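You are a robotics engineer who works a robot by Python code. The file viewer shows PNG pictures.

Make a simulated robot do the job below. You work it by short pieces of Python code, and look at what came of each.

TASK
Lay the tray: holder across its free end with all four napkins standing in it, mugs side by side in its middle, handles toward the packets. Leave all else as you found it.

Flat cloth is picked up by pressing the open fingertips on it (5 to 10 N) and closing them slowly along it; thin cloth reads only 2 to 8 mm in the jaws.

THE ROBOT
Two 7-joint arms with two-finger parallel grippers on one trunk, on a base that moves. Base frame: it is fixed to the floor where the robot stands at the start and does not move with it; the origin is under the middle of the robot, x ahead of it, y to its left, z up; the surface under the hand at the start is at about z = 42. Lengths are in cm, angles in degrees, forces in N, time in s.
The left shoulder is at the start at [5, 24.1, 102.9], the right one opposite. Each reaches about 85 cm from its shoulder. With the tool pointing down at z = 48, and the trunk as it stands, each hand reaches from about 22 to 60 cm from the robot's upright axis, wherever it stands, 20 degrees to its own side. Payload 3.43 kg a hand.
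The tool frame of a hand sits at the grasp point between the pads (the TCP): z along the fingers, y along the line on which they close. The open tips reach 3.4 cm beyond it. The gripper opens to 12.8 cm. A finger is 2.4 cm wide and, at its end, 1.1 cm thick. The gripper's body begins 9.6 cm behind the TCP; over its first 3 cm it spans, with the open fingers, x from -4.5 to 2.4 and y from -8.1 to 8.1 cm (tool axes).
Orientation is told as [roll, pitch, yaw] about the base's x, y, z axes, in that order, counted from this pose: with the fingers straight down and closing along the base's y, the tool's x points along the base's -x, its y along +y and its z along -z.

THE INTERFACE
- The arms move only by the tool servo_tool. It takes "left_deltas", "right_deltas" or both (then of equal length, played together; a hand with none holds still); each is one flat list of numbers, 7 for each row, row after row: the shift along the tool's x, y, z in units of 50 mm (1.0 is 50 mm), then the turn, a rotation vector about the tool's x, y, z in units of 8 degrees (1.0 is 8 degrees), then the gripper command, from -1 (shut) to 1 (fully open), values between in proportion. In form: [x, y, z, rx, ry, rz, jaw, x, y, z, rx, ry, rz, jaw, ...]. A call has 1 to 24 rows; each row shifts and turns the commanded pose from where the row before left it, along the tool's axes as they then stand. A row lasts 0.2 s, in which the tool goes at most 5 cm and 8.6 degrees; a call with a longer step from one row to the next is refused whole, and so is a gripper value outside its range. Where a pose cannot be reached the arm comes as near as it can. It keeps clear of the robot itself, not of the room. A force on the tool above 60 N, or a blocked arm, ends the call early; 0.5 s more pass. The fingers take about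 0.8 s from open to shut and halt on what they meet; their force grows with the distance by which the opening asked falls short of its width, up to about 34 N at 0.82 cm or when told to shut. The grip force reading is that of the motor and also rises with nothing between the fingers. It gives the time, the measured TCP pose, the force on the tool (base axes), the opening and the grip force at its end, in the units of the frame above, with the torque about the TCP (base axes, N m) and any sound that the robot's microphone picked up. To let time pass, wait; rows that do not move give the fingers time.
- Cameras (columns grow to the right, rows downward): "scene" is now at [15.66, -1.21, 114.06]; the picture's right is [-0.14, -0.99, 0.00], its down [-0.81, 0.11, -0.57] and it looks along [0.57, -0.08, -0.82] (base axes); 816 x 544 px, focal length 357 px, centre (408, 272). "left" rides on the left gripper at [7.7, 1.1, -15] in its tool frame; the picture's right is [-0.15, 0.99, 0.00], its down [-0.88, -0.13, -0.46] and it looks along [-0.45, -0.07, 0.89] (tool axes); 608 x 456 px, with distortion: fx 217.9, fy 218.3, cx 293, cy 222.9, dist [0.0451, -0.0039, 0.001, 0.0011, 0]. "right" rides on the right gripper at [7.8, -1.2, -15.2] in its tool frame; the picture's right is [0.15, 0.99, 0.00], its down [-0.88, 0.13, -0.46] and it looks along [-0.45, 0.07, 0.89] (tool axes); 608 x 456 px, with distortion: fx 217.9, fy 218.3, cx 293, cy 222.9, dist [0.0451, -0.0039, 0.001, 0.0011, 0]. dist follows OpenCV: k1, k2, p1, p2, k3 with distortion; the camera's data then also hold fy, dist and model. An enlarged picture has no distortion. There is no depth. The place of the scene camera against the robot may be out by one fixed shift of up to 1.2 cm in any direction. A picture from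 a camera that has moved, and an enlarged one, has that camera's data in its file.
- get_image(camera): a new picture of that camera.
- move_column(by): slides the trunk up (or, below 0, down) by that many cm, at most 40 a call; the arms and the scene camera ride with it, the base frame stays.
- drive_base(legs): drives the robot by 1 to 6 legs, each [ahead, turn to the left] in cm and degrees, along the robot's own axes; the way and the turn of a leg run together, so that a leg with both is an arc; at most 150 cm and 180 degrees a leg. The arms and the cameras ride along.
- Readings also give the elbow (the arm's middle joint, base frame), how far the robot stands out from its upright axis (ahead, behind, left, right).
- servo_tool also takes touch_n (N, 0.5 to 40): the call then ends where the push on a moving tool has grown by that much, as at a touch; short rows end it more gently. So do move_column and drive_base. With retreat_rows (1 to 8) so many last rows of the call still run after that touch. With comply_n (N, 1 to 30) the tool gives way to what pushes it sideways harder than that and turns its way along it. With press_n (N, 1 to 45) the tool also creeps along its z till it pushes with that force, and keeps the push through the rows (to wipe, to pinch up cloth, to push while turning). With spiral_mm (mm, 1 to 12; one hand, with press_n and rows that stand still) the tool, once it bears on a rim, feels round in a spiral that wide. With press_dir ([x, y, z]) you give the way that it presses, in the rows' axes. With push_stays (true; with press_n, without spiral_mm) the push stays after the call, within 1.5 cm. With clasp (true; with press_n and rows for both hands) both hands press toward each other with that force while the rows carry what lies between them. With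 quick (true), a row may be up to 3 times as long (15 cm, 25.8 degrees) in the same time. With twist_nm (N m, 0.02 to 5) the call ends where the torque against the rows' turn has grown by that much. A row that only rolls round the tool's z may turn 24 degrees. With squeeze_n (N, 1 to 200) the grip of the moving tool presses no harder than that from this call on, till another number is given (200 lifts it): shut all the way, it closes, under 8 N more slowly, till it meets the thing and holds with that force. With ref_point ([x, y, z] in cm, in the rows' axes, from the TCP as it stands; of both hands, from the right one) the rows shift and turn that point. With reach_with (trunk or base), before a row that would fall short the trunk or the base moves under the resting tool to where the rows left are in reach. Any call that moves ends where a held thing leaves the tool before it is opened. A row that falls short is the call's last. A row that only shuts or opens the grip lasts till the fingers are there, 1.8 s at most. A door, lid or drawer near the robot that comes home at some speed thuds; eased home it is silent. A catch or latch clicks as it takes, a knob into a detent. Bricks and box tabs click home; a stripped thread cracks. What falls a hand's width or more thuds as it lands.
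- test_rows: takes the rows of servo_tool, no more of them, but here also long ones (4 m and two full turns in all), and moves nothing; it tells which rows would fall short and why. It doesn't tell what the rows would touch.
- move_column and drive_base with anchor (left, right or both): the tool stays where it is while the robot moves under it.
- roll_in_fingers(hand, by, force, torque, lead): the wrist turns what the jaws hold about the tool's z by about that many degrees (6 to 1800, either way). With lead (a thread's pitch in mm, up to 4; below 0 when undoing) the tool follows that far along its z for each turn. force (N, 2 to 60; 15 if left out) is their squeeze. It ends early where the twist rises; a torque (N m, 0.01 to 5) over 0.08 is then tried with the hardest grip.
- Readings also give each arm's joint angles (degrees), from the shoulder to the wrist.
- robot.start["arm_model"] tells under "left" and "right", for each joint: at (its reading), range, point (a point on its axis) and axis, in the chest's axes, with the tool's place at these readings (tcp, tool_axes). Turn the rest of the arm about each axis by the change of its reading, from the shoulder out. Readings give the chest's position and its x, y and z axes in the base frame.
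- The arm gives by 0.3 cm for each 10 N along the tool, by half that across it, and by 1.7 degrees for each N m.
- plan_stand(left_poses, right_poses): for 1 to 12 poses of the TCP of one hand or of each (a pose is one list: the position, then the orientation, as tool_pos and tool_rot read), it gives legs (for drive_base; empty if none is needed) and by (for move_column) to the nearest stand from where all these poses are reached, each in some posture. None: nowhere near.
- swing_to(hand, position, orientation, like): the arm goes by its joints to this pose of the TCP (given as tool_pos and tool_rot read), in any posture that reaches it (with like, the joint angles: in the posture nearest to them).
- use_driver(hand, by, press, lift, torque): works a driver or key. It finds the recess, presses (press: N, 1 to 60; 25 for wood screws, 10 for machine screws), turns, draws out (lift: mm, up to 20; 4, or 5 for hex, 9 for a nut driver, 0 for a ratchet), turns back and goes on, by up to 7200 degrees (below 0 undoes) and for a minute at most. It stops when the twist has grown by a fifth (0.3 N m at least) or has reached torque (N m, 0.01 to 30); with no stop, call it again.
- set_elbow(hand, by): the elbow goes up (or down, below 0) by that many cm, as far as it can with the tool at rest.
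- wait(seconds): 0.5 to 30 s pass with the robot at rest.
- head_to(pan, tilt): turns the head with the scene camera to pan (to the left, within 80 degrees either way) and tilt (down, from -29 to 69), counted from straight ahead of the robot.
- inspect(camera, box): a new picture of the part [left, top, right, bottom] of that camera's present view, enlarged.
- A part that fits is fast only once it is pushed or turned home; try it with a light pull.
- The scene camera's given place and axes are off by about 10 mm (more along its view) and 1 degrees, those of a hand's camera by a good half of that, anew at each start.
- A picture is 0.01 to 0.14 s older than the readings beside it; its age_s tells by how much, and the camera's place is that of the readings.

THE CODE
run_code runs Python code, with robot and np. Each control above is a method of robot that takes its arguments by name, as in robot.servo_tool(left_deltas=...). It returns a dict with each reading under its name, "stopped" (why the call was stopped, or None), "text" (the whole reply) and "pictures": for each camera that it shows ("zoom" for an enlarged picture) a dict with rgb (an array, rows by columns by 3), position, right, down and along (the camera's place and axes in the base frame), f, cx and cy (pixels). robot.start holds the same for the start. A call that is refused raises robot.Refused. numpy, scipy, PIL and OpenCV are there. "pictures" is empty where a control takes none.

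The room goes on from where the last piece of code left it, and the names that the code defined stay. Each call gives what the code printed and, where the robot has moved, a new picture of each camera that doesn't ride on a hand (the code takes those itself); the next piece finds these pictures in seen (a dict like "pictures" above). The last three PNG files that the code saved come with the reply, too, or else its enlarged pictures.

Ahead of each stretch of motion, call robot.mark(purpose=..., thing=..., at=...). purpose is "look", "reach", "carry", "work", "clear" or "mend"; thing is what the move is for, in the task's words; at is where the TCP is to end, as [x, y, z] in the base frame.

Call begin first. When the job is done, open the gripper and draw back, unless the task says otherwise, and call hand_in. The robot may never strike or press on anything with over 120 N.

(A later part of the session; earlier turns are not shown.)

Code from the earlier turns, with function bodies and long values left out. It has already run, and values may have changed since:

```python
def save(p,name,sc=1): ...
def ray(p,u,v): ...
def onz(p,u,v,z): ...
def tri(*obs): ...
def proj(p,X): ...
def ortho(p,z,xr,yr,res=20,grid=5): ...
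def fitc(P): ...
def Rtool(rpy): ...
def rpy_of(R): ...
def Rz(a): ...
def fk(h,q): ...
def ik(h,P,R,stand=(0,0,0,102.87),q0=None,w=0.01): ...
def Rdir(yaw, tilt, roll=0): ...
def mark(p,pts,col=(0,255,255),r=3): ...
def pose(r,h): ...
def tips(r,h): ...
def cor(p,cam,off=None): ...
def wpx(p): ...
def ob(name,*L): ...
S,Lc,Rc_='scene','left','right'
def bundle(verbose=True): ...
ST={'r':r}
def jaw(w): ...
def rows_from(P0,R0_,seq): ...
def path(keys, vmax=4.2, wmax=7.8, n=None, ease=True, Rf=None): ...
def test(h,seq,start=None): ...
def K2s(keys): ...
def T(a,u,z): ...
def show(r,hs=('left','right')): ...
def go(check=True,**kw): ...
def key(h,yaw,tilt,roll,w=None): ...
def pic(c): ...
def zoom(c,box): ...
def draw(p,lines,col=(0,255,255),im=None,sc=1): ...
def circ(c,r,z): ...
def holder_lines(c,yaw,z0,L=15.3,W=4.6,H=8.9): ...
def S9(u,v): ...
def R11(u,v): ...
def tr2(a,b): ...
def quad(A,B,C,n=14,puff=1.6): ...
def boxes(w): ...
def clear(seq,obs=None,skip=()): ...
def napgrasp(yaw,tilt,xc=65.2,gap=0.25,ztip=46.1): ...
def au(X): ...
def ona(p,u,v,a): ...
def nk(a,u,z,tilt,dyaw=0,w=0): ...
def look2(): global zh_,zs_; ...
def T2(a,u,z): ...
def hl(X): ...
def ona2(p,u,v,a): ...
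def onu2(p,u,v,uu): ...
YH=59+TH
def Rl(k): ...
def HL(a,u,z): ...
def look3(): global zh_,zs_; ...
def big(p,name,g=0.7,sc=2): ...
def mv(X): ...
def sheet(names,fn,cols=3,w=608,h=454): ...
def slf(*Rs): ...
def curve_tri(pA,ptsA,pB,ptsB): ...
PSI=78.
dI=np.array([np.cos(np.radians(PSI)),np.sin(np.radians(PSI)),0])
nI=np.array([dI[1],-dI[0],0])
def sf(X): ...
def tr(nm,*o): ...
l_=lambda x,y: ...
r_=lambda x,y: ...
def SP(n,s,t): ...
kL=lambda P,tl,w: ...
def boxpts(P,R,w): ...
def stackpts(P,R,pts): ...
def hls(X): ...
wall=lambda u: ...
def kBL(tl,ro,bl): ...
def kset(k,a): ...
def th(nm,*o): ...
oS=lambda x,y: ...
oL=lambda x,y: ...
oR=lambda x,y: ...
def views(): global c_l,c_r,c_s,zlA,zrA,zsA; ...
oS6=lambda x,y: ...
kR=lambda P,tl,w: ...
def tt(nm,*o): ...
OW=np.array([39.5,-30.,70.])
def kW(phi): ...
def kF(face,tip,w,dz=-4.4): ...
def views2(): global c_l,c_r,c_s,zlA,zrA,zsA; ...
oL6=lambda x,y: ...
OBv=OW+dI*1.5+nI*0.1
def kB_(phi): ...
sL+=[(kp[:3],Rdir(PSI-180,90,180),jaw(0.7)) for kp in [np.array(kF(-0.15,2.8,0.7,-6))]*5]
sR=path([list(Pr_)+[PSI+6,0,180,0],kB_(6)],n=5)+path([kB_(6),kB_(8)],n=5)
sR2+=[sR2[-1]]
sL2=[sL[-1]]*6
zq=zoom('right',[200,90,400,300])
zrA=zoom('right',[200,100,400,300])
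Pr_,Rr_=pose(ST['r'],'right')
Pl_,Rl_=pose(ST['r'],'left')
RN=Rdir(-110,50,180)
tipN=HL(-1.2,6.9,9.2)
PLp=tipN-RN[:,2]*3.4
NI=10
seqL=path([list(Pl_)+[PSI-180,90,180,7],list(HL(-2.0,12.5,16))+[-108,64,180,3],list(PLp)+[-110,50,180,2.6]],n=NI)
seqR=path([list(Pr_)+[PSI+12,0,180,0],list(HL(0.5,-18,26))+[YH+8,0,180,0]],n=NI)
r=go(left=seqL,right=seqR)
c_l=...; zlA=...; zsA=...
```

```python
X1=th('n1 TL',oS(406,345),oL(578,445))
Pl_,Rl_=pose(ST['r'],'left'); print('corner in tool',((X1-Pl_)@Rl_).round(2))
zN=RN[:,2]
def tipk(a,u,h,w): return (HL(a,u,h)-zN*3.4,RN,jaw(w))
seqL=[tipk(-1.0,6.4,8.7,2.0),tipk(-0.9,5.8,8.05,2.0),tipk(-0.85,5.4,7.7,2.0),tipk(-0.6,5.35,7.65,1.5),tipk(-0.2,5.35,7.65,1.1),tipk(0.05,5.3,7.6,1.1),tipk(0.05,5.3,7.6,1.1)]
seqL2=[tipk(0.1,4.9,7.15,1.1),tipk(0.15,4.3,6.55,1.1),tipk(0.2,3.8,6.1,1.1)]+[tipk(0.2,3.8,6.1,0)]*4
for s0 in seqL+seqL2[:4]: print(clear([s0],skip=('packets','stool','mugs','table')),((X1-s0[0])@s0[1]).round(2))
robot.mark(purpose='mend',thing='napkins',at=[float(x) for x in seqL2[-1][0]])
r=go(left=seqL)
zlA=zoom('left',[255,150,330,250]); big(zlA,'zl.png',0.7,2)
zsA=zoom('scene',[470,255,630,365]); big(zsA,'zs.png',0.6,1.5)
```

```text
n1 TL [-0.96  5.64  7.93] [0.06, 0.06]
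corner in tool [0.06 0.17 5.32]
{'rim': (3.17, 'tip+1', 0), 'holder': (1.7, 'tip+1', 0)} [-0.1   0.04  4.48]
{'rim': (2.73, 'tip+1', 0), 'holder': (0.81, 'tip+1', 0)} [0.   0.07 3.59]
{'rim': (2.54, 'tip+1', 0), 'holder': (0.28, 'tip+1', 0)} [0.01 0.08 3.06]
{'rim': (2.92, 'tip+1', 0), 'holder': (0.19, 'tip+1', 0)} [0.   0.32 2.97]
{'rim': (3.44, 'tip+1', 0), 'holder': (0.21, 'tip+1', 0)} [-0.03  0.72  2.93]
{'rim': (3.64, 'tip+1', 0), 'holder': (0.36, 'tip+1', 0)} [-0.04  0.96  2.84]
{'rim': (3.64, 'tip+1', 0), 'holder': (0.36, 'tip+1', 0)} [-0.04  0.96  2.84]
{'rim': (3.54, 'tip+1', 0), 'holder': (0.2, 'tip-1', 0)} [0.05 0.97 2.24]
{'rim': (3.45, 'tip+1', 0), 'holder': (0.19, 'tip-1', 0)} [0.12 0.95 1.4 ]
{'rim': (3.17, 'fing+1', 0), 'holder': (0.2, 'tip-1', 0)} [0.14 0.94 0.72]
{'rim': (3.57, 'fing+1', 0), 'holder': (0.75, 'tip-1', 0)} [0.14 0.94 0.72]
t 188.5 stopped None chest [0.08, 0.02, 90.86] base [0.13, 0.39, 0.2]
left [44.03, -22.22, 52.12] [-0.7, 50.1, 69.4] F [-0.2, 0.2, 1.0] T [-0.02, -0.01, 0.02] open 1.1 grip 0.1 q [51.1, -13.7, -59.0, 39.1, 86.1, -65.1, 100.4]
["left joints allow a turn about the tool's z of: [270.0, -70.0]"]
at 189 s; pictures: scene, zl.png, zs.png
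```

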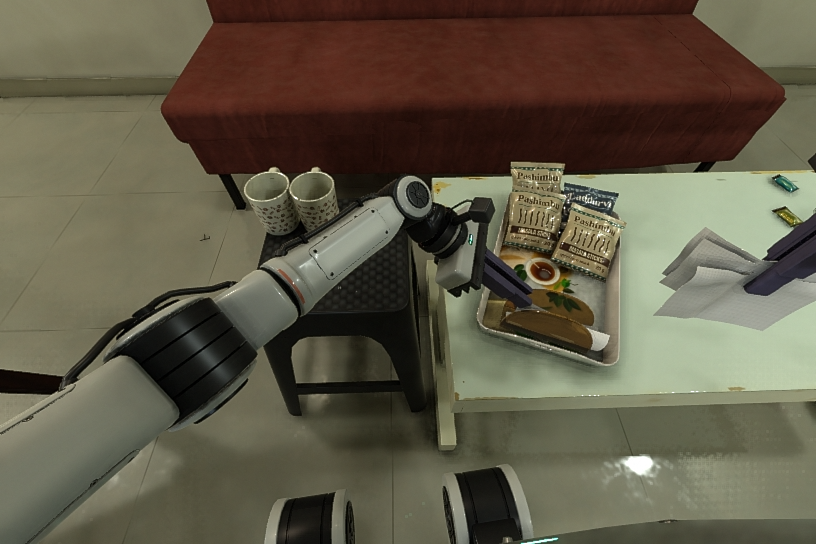

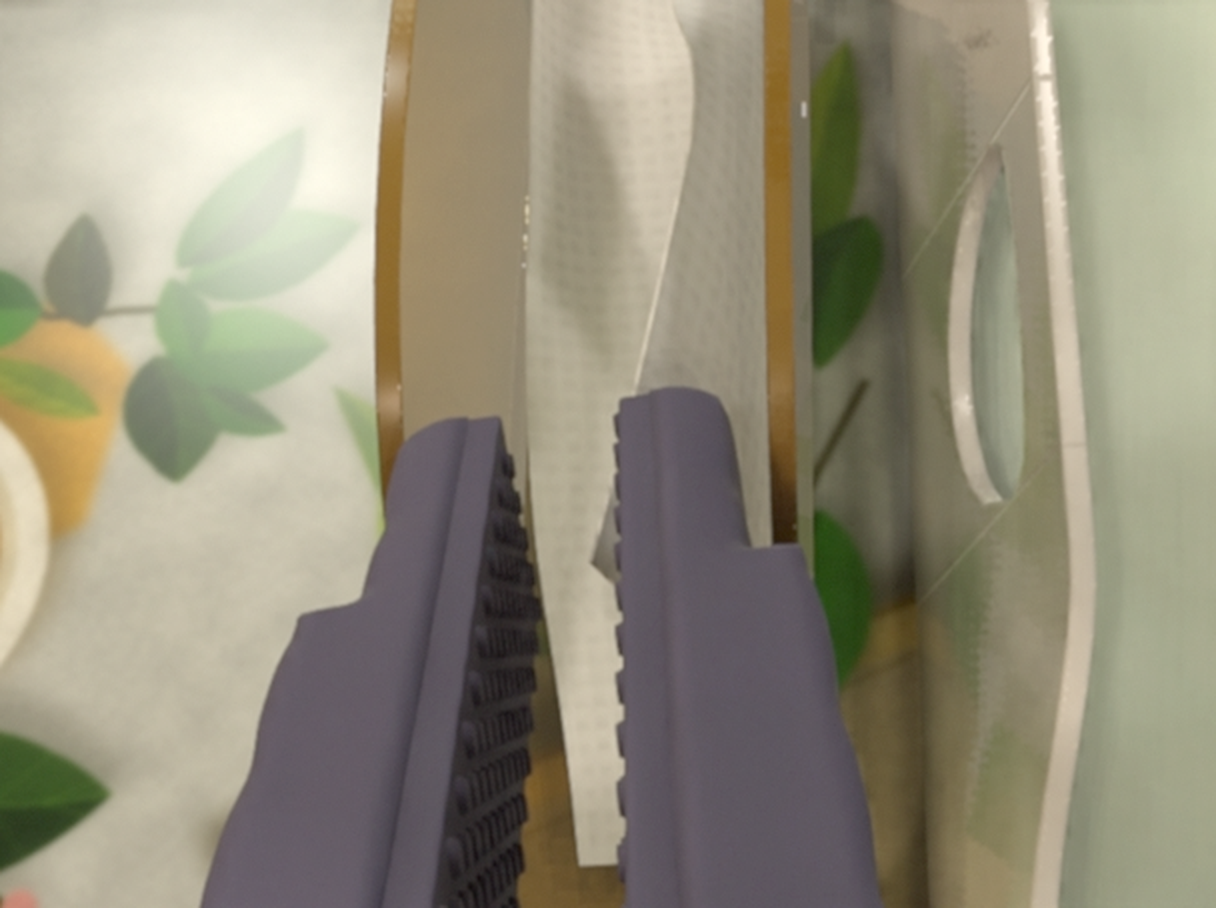

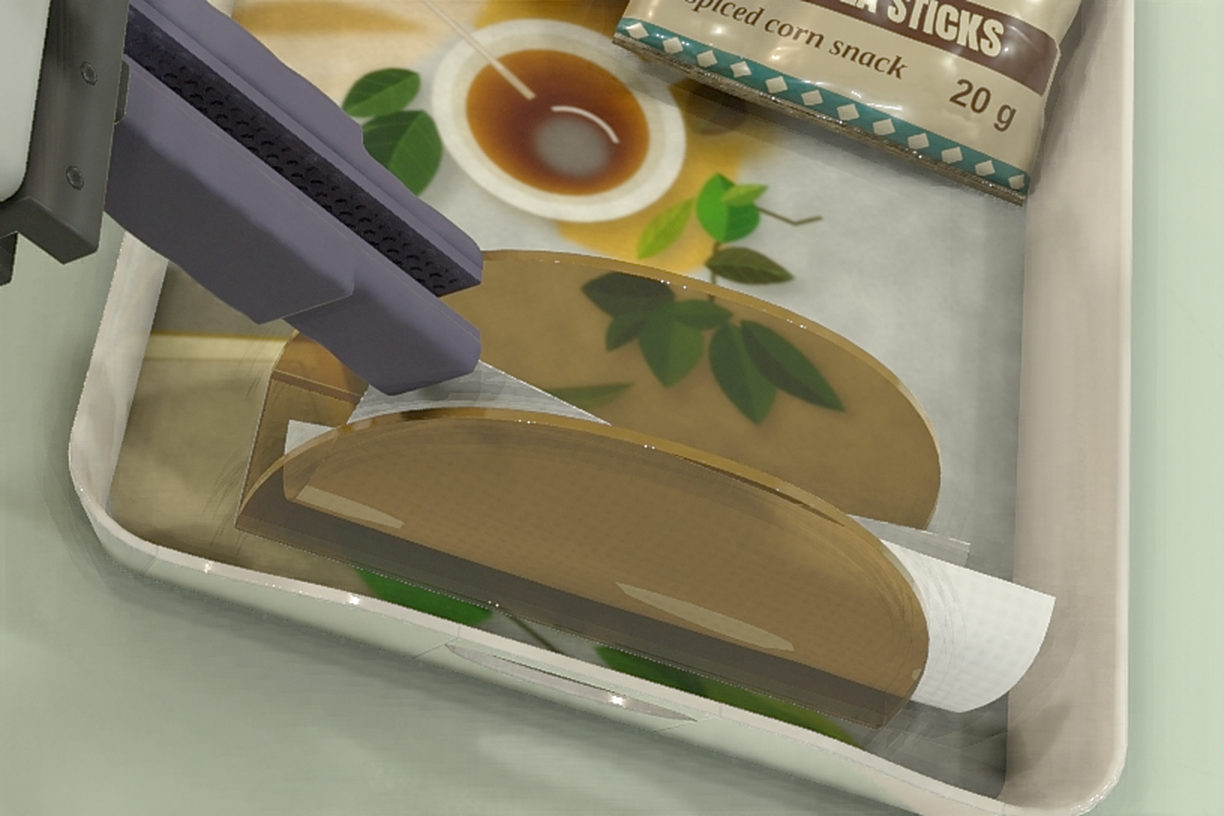

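```python
Pl_,Rl_=pose(ST['r'],'left'); print(hl(Pl_+Rl_[:,2]*3.4))
seqL2=[tipk(0.05,4.9,7.3,1.1),tipk(0.05,4.2,6.8,1.1),tipk(0.05,3.6,6.4,1.1)]+[tipk(0.05,3.6,6.4,0)]*5
print(clear(seqL2,skip=('packets','stool','mugs','table')))
robot.mark(purpose='mend',thing='napkins',at=[float(x) for x in seqL2[-1][0]])
r=go(left=seqL2)
zlA=zoom('left',[245,110,340,250]); big(zlA,'zl.png',0.7,2)
zsA=zoom('scene',[470,255,630,365]); big(zsA,'zs.png',0.6,1.5)
```

```text
[-0.09  5.06  7.84]
{'rim': (3.29, 'fing+1', 2), 'holder': (0.16, 'tip+1', 2)}
t 192.3 stopped None chest [-0.04, 0.01, 90.77] base [0.13, 0.39, 0.2]
left [43.53, -23.6, 50.75] [0.2, 49.6, 70.4] F [0.4, -0.6, 0.6] T [0.0, 0.01, -0.03] open 0.2 grip 20.8 q [59.7, -15.0, -86.2, 32.9, 116.4, -55.1, 96.1]
["left joints allow a turn about the tool's z of: [20.0, -80.0]"]
at 192 s; pictures: scene, zl.png, zs.png
```

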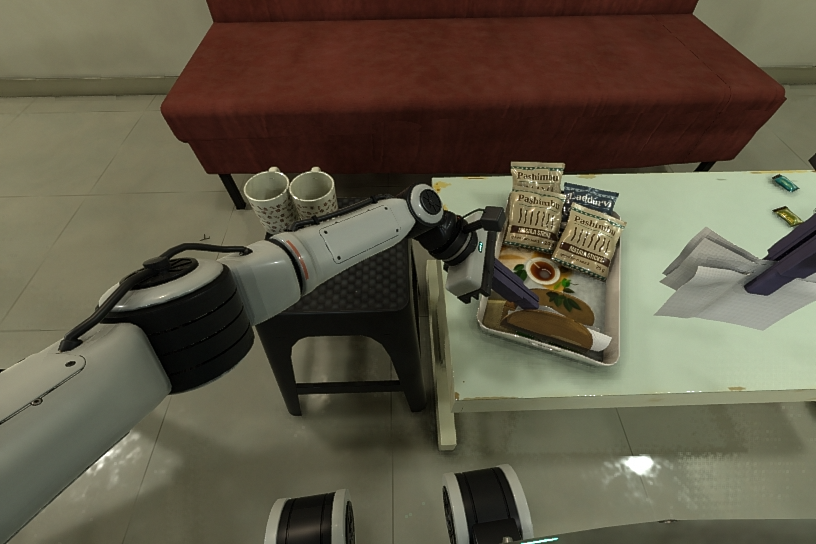

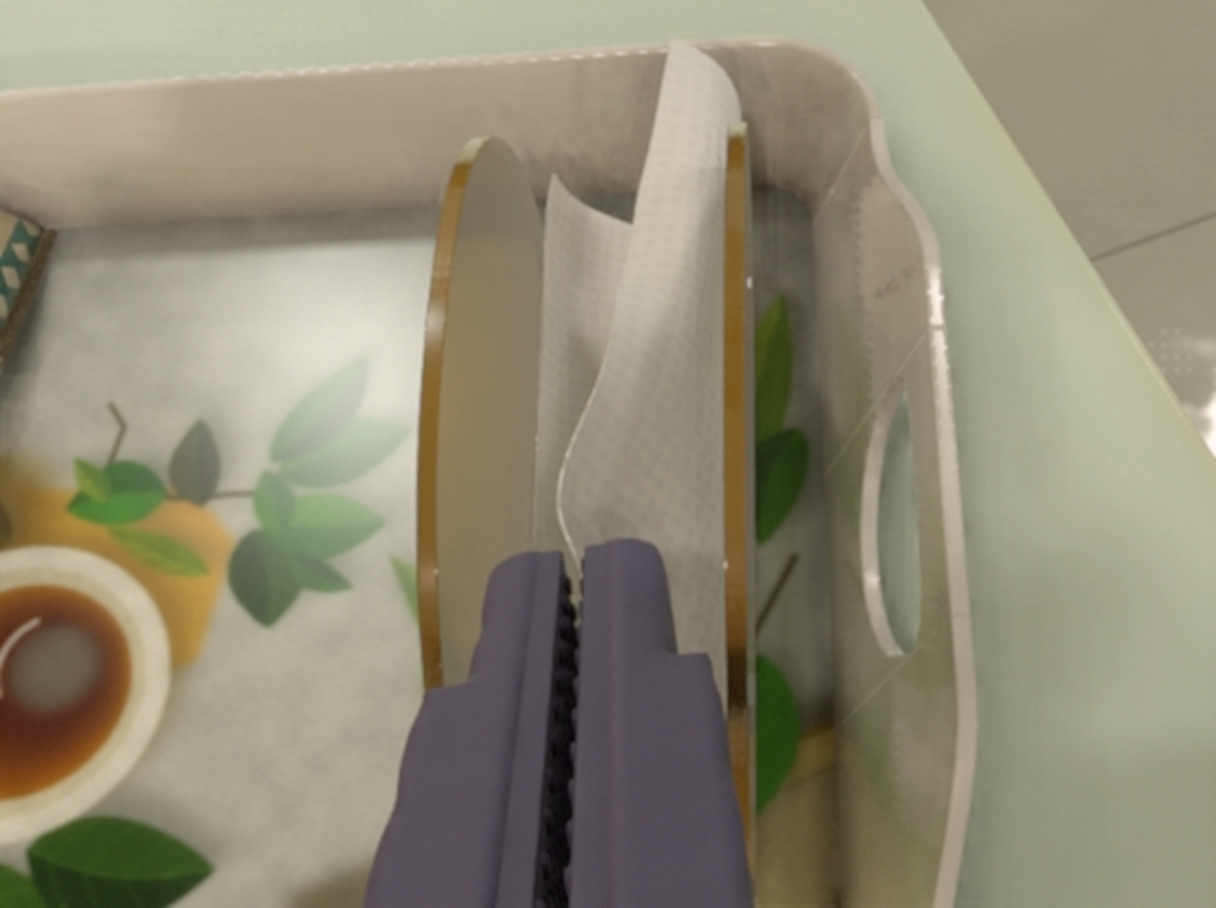

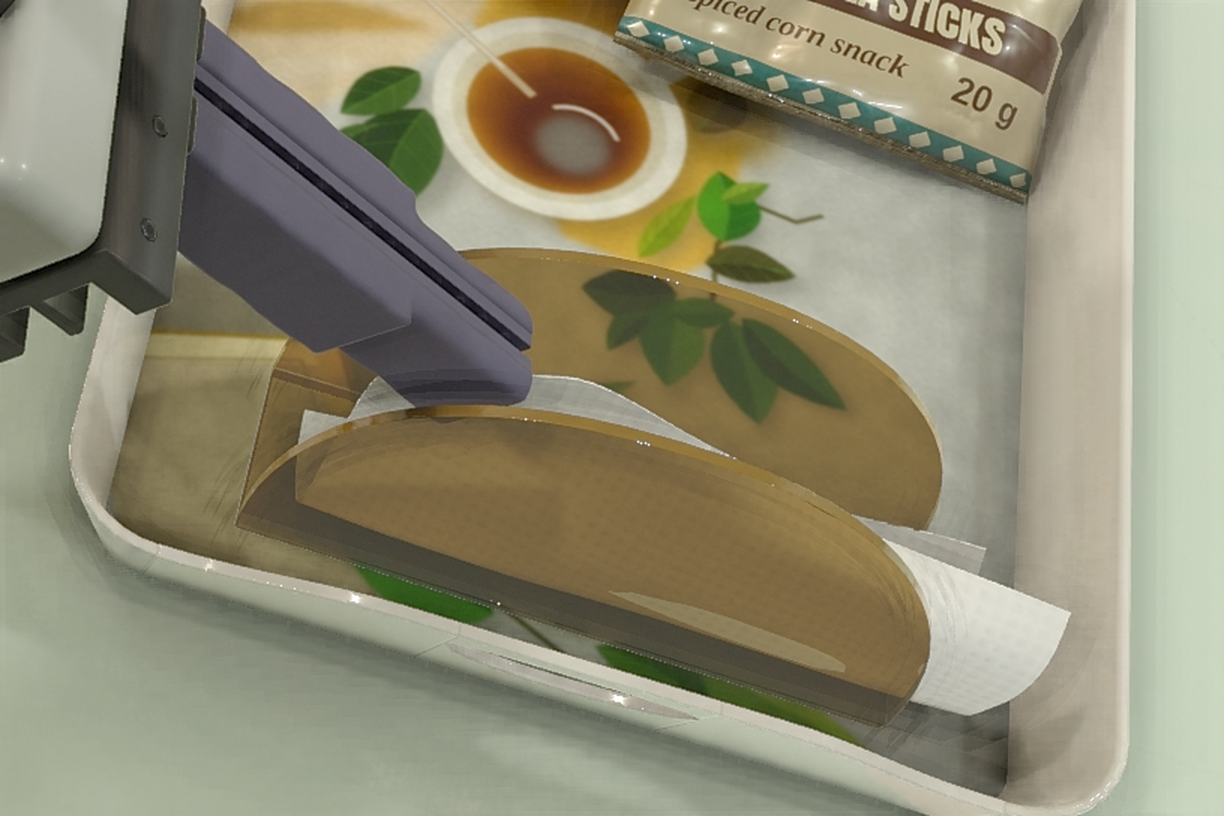

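```python
Pl_,Rl_=pose(ST['r'],'left')
keysL=[list(Pl_)+[-110,50,180,0],list(HL(-0.2,8.3,11.5))+[-110,45,180,0],list(HL(-0.3,11.5,17.5))+[-110,28,180,0],list(HL(-0.8,15,24.5))+[-110,11,180,0],[44,-5,71.5,-110,0,180,0]]
seqL=path(keysL,vmax=2.4,wmax=5)
print(len(seqL),clear(seqL))
robot.mark(purpose='mend',thing='napkins',at=[float(x) for x in seqL[-1][0]])
r=go(left=seqL)
if r is not None:
    zsA=zoom('scene',[300,180,640,380]); big(zsA,'zs.png',0.7,1.6)
    zlA=zoom('left',[200,110,380,280]); big(zlA,'zl.png',0.7,1.6)
```

```text
16 {'packets': (16.1, 'tip-1', 0), 'rim': (4.07, 'tip+1', 0), 'table': (6.48, 'tip+1', 0), 'stool': (11.65, 'body', 0), 'holder': (0.75, 'tip-1', 0), 'mugs': (17.07, 'wrist', 0)}
t 195.9 stopped None chest [0.07, 0.09, 90.92] base [0.13, 0.39, 0.2]
left [43.96, -4.8, 71.21] [0.1, 0.4, 69.8] F [1.1, 0.7, 0.0] T [0.0, -0.01, -0.01] open 0.2 grip 20.4 q [104.0, 3.2, -100.5, 82.0, 105.6, -82.3, 146.3]
["left joints allow a turn about the tool's z of: [320.0, -30.0]"]
at 196 s; pictures: scene, zs.png, zl.png
```

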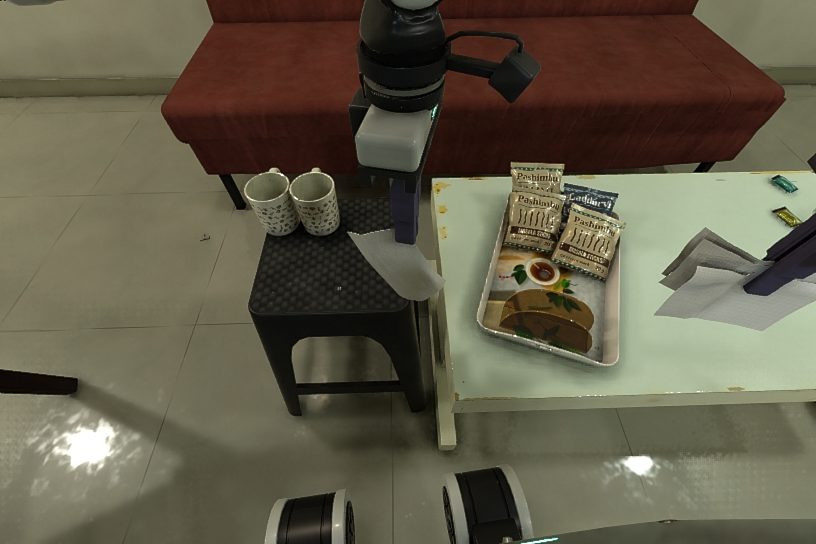

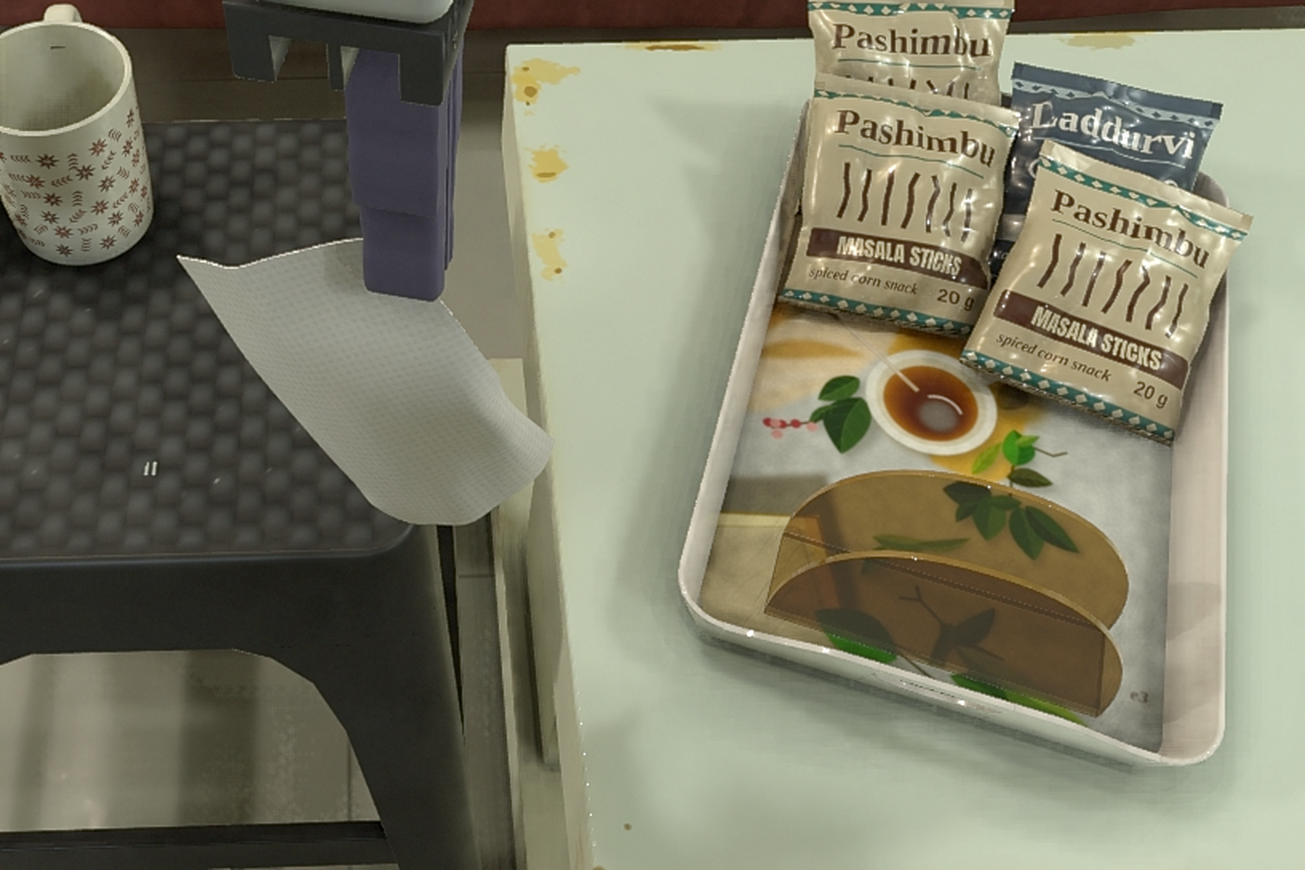

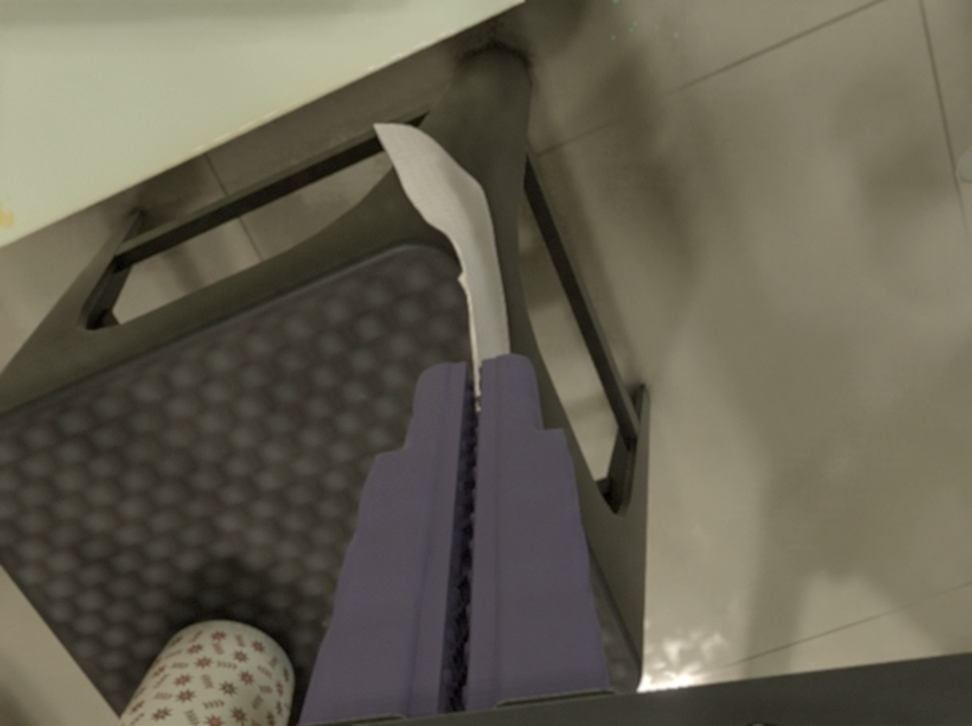

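```python
Pr_,Rr_=pose(ST['r'],'right'); Pl_,Rl_=pose(ST['r'],'left')
zsP=zoom('scene',[660,200,816,350]); packA=(cor(zsP,S),Pr_.copy(),Rr_.copy()); big(zsP,'zp.png',0.7,1.3)
NI=22
seqL=path([list(Pl_)+[-110,0,180,0],[43,2,73,-190,0,180,0],[42.5,4,73.5,PSI-360,0,180,0]],n=NI,wmax=8.5)
seqR=path([list(Pr_)+[YH+8,0,180,0],list(HL(0,-4,23.5))+[YH+8,0,180,0],list(HL(-0.2,2.8,21.5))+[YH+8,0,180,0]],n=12)
seqR=[(Pr_,Rr_,-1.)]*10+seqR
d_=np.array(rows_from(Pl_,Rl_,seqL)).reshape(-1,7); print(np.linalg.norm(d_[:,3:6],axis=1).max())
if np.linalg.norm(d_[:,3:6],axis=1).max()>1.07:
    NI=24; seqL=path([list(Pl_)+[-110,0,180,0],[43,2,73,-190,0,180,0],[42.5,4,73.5,PSI-360,0,180,0]],n=NI,wmax=8.5); seqR=[(Pr_,Rr_,-1.)]*2+seqR
print(min(clear([sl],obs={'rh':boxpts(sr[0],sr[1],0.3)})['rh'][0] for sl,sr in zip(seqL,seqR)))
robot.mark(purpose='mend',thing='napkins',at=[float(x) for x in seqR[-1][0]])
r=go(left=seqL,right=seqR)
if r is not None:
    zsA=zoom('scene',[450,200,690,365]); big(zsA,'zs.png',0.7,1.5)
    zrA=zoom('right',[210,100,400,300]); big(zrA,'zr.png',0.7,1.6)
```

```text
1.051344743276299
13.84
t 201.7 stopped None chest [0.04, 0.07, 90.7] base [0.13, 0.39, 0.2]
left [42.55, 3.82, 73.56] [-0.1, 0.1, -101.9] F [-0.7, -0.1, 0.8] T [0.01, 0.0, 0.06] open 0.2 grip 20.0 q [99.8, 19.7, -89.8, 97.5, 99.6, -92.3, -23.8]
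right [42.14, -26.64, 63.47] [0.0, -0.4, -108.5] F [-0.7, -0.7, -0.2] T [-0.01, -0.03, 0.03] open 0.34 grip 20.5 q [68.4, 57.0, -70.2, 112.2, -100.3, 96.0, -18.8]
["left joints allow a turn about the tool's z of: [140.0, -200.0]", "right joints allow a turn about the tool's z of: [190.0, -150.0]"]
at 202 s; pictures: scene, zp.png, zs.png, zr.png
```

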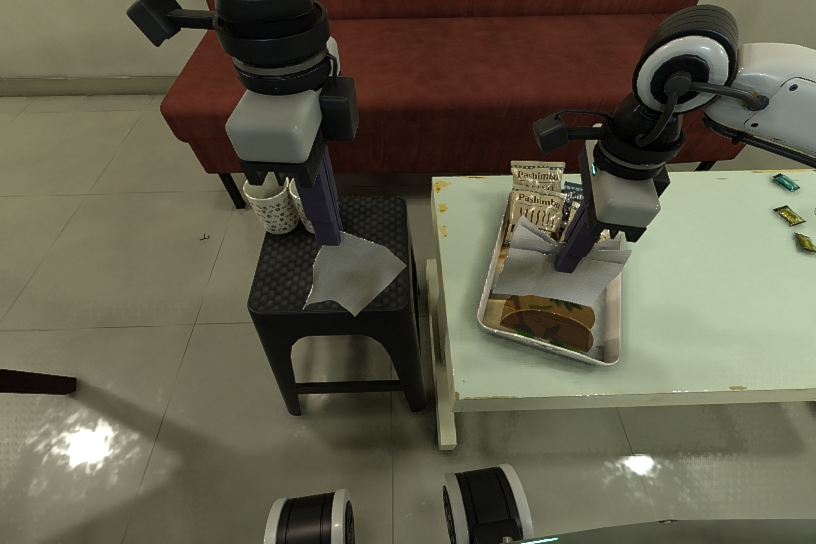

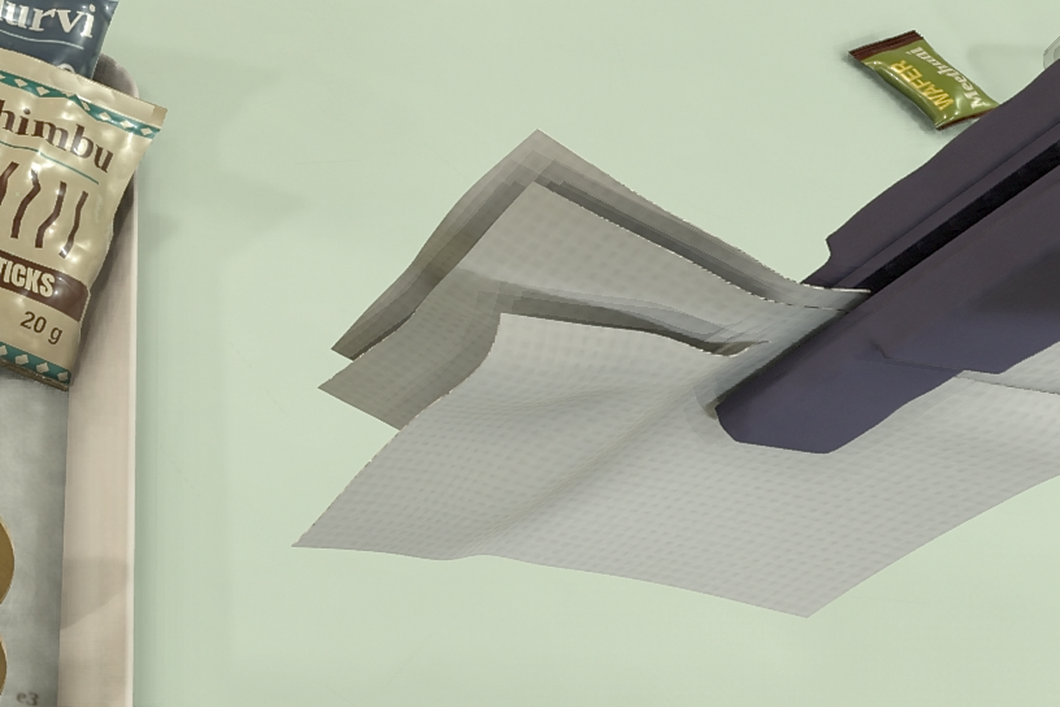

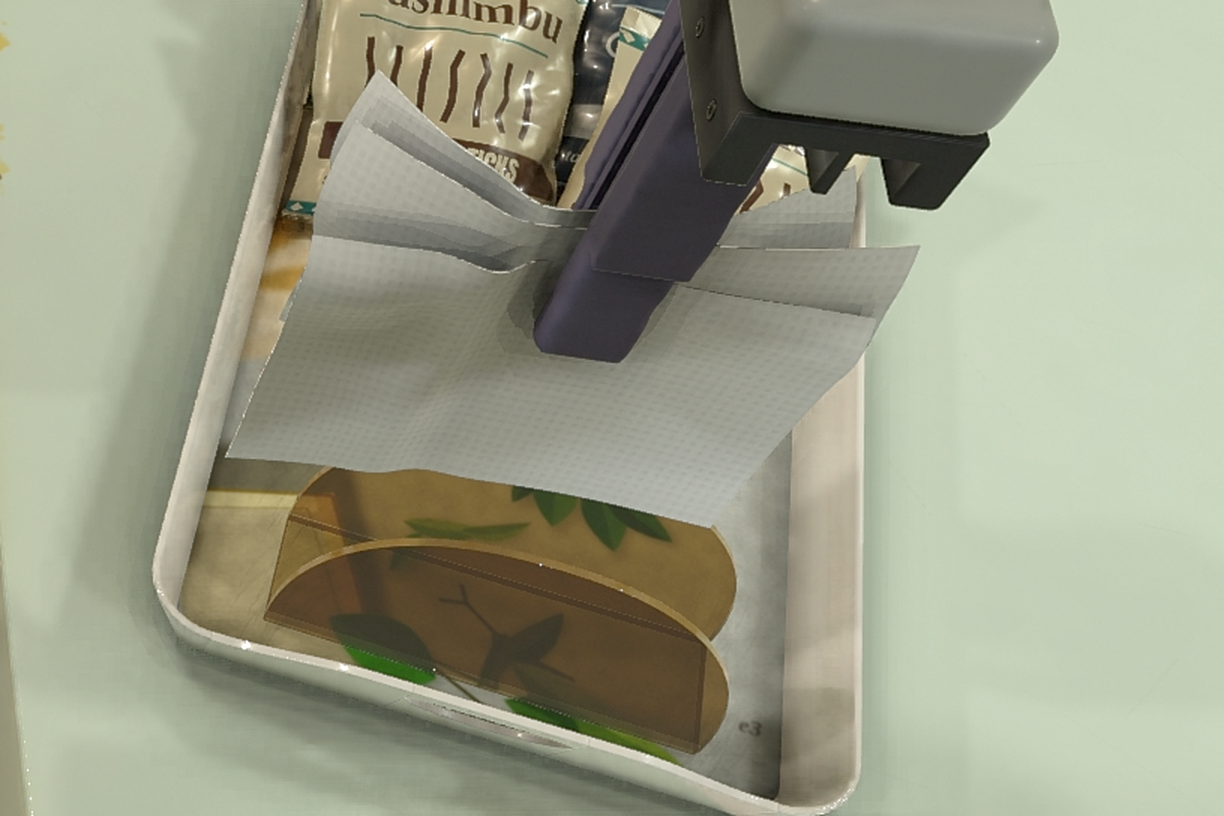

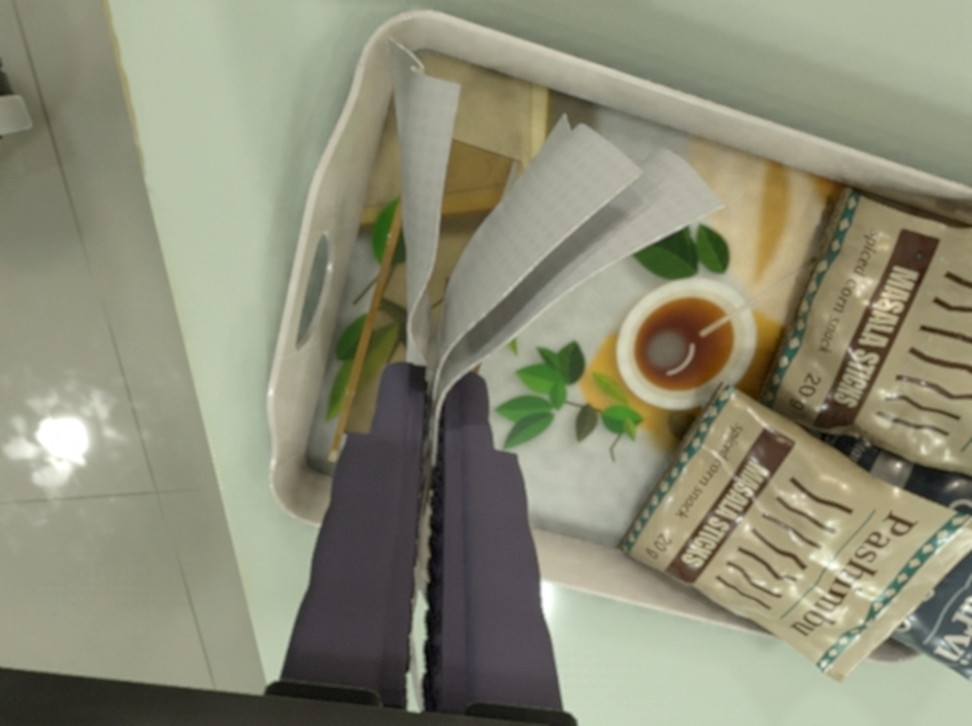

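```python
def moved(p,P1,R1,P2,R2):
    # the camera p, carried along as frame 1 goes to frame 2
    q=dict(p); M=R2@R1.T; q['position']=P2+M@(np.array(p['position'])-P1)
    for k_ in ('right','down','along'): q[k_]=M@np.array(p[k_])
    return q
Pr_,Rr_=pose(ST['r'],'right'); c_s=cor(zsA,S); c_r=cor(zrA,Rc_)
cA=moved(packA[0],packA[1],packA[2],Pr_,Rr_)
def tt(nm,*o):
    X,e=tri(*o); print(nm,'tool',((X-Pr_)@Rr_).round(2),'holder',hl(X),e); return X
oA=lambda x,y:(cA,x/1.3,y/1.3)
cl0=cor(zlA,Lc); Pl0,Rl0=np.array([43.96,-4.8,71.21]),Rtool([0.1,0.4,69.8])
def leftat(pl,rl,pr,rr): return moved(moved(cl0,Pl0,Rl0,np.array(pl),Rtool(rl)),np.array(pr),Rtool(rr),Pr_,Rr_)
c50=leftat([45.24,-24.47,65.79],[-89.2,89.9,-10.9],[40.28,-31.2,69.92],[-0.2,-0.1,-52.2])
c80=leftat([44.26,-25.22,65.39],[-106.1,89.9,-28.0],[37.96,-29.87,69.99],[-0.1,0.1,178.2])
c12=leftat([42.13,-17.97,64.04],[128.7,89.7,-153.1],[39.97,-31.65,69.94],[0.1,-0.2,-89.9])
tt('n2 BR scene',oS(711,527),oA(807,617))
tt('n2 BR',oS(711,527),oA(807,617),(c80,935/1.6,523/1.6))
tt('n2 BR 50',oS(711,527),(c50,487/1.6,492/1.6))
tt('n2 BL',oS(226,457),oA(292,546),oR(389,38),(c12,616/1.6,479/1.6))
tt('n3 BL',oA(318,388),oR(565,113),(c12,428/1.6,470/1.6))
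tt('n4 BL',oA(332,349),(c12,368/1.6,469/1.6))
tt('n2 TR',oS(874,317),(c80,968/1.6,163/1.6)); tt('n3 TR',oS(919,246),(c80,953/1.6,64/1.6)); tt('n4 TR',oS(857,168),(c80,857/1.6,30/1.6),(c12,324/1.6,55/1.6))
tt('n2 kink',oS(410,469),oA(480,555))
for nm,b in {'n4':(410,430),'n3':(432,448),'n2':(487,492)}.items():
    o,d=ray(c50,b[0]/1.6,b[1]/1.6); print(nm,[(((o+d*((xx-(o-Pr_)@Rr_[:,0])/(d@Rr_[:,0])))-Pr_)@Rr_).round(1) for xx in (-6.5,-7,-7.5,-8)])
```

```text
n2 BR scene tool [-6.75 -0.88 11.2 ] holder [-0.05 -4.04 10.22] [0.1, 0.1]
n2 BR tool [-6.44 -1.09 10.8 ] holder [-0.3  -3.75 10.62] [0.2, 0.07, 0.14]
n2 BR 50 tool [-6.74 -1.04 11.07] holder [-0.21 -4.04 10.35] [0.06, 0.06]
n2 BL tool [ 8.49 -2.39  9.4 ] holder [-3.66 10.87 11.91] [0.06, 0.05, 0.24, 0.25]
n3 BL tool [7.35 2.63 8.41] holder [ 1.47 10.44 12.91] [0.04, 0.08, 0.05]
n4 BL tool [6.69 4.21 8.33] holder [ 3.13 10.   12.99] [0.05, 0.05]
n2 TR tool [-7.32  0.13  1.54] holder [ 1.02 -4.39 19.88] [0.04, 0.04]
n3 TR tool [-7.44  0.96 -0.65] holder [ 1.86 -4.39 22.07] [0.07, 0.07]
n4 TR tool [-5.77  2.59 -1.62] holder [ 3.24 -2.49 23.03] [0.07, 0.04, 0.06]
n2 kink tool [ 2.73 -1.15 10.24] holder [-1.64  5.33 11.11] [0.07, 0.07]
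n4 [array([-6.5,  2.1,  7.2]), array([-7. ,  1.6,  7.5]), array([-7.5,  1.2,  7.7]), array([-8. ,  0.8,  8. ])]
n3 [array([-6.5,  1.3,  8.2]), array([-7. ,  0.9,  8.5]), array([-7.5,  0.4,  8.8]), array([-8. ,  0. ,  9.1])]
n2 [array([-6.5, -0.7, 10.8]), array([-7. , -1.2, 11.2]), array([-7.5, -1.7, 11.5]), array([-8. , -2.2, 11.9])]
at 202 s; pictures: none, as the robot has not moved
```

```python
Pr_,Rr_=pose(ST['r'],'right')
kH=lambda a,u,h,dy,tl=0,w=0:list(HL(a,u,h))+[YH+dy,tl,180,w]
seqR=path([list(Pr_)+[YH+8,0,180,0],kH(-0.1,3.4,20.9,-2)],n=4)+path([kH(-0.1,3.4,20.9,-2),kH(-0.1,3.4,18.6,-2.5),kH(-0.35,3.4,17,-5),kH(-0.35,3.4,14.0,-5)],vmax=1.2)
print(len(seqR),clear(seqR))
robot.mark(purpose='mend',thing='napkins',at=[float(x) for x in seqR[-1][0]])
r=go(right=seqR)
def views3():
    global zsA,zrA,c_s,c_r
    zsA=zoom('scene',[470,240,660,370]); big(zsA,'zs.png',0.6,1.6)
    zrA=zoom('right',[220,90,400,290]); big(zrA,'zr.png',0.7,1.9)
    c_s=cor(zsA,S); c_r=cor(zrA,Rc_); print('TCP',hl(np.array(ST['r']['right_tool_pos'])))
if r is not None: views3()
```

```text
12 {'packets': (17.56, 'tip+1', 11), 'rim': (6.41, 'tip-1', 11), 'table': (10.7, 'tip+1', 11), 'stool': (20.7, 'tip-1', 11), 'holder': (1.78, 'tip-1', 11), 'mugs': (32.28, 'cam', 11)}
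t 205.0 stopped None chest [-0.01, 0.07, 90.84] base [0.13, 0.39, 0.2]
right [42.31, -26.02, 56.18] [0.2, 0.1, -121.5] F [1.0, 0.7, -0.9] T [0.03, -0.03, 0.03] open 0.34 grip 20.9 q [61.4, 55.0, -74.7, 108.5, -108.0, 87.0, -6.7]
["right joints allow a turn about the tool's z of: [180.0, -160.0]"]
TCP [-0.25  3.48 14.08]
at 205 s; pictures: scene, zs.png, zr.png
```

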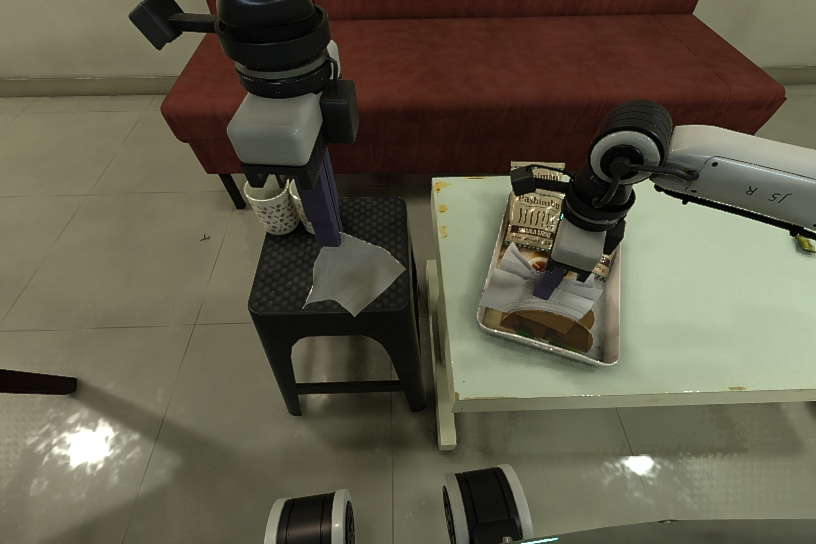

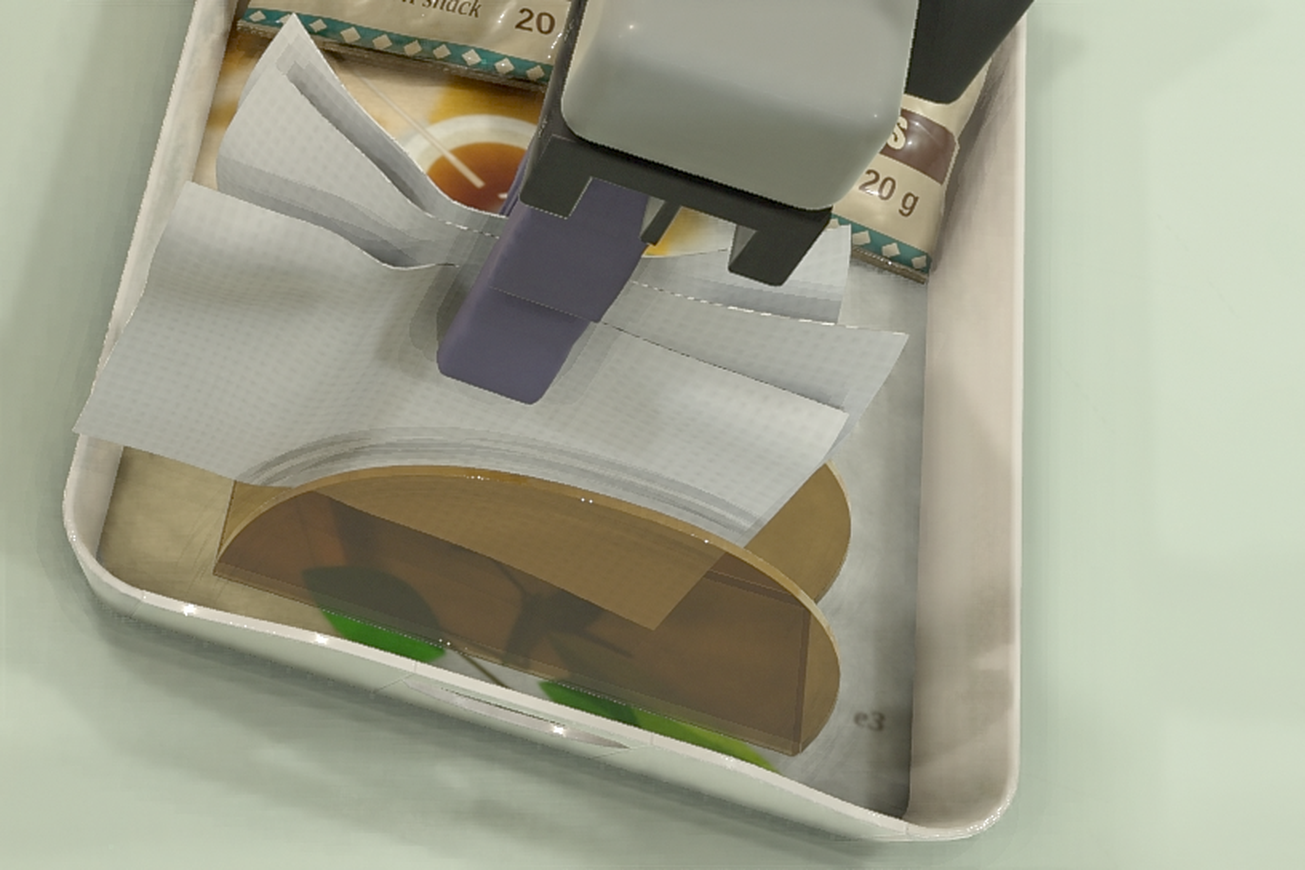

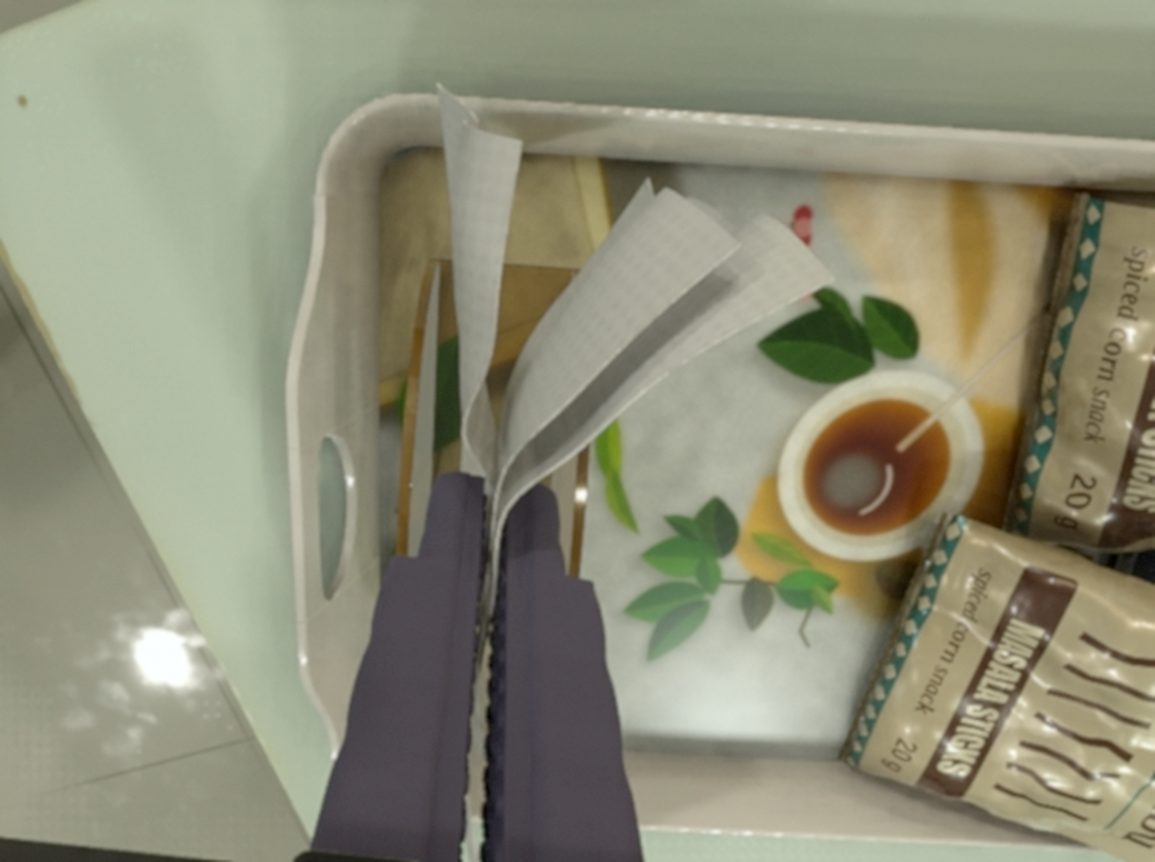

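```python
Pr_,Rr_=pose(ST['r'],'right')
seqR=path([list(Pr_)+[YH-5,0,180,0],kH(-0.1,2.3,13.6,-5,-1),kH(0.1,1.2,12.7,-4.5,-3.5),kH(0.3,0.4,11.7,-4,-6),kH(0.35,0.3,11.1,-4,-6)],vmax=0.7,wmax=1.2)
print(len(seqR),clear(seqR))
robot.mark(purpose='mend',thing='napkins',at=[float(x) for x in seqR[-1][0]])
r=go(right=seqR)
if r is not None: views3()
```

```text
9 {'packets': (15.14, 'tip+1', 8), 'rim': (4.92, 'tip-1', 8), 'table': (7.69, 'tip+1', 8), 'stool': (20.95, 'tip-1', 0), 'holder': (0.49, 'tip+1', 8), 'mugs': (32.19, 'cam', 8)}
t 207.4 stopped None chest [-0.02, 0.07, 90.84] base [0.13, 0.39, 0.2]
right [41.54, -29.1, 53.16] [-0.3, -5.9, -120.7] F [-0.3, 0.3, 0.2] T [0.01, -0.01, 0.02] open 0.34 grip 20.4 q [59.7, 54.7, -77.4, 104.4, -110.4, 88.2, -10.1]
["right joints allow a turn about the tool's z of: [200.0, -160.0]"]
TCP [ 0.43  0.38 11.06]
at 208 s; pictures: scene, zs.png, zr.png
```

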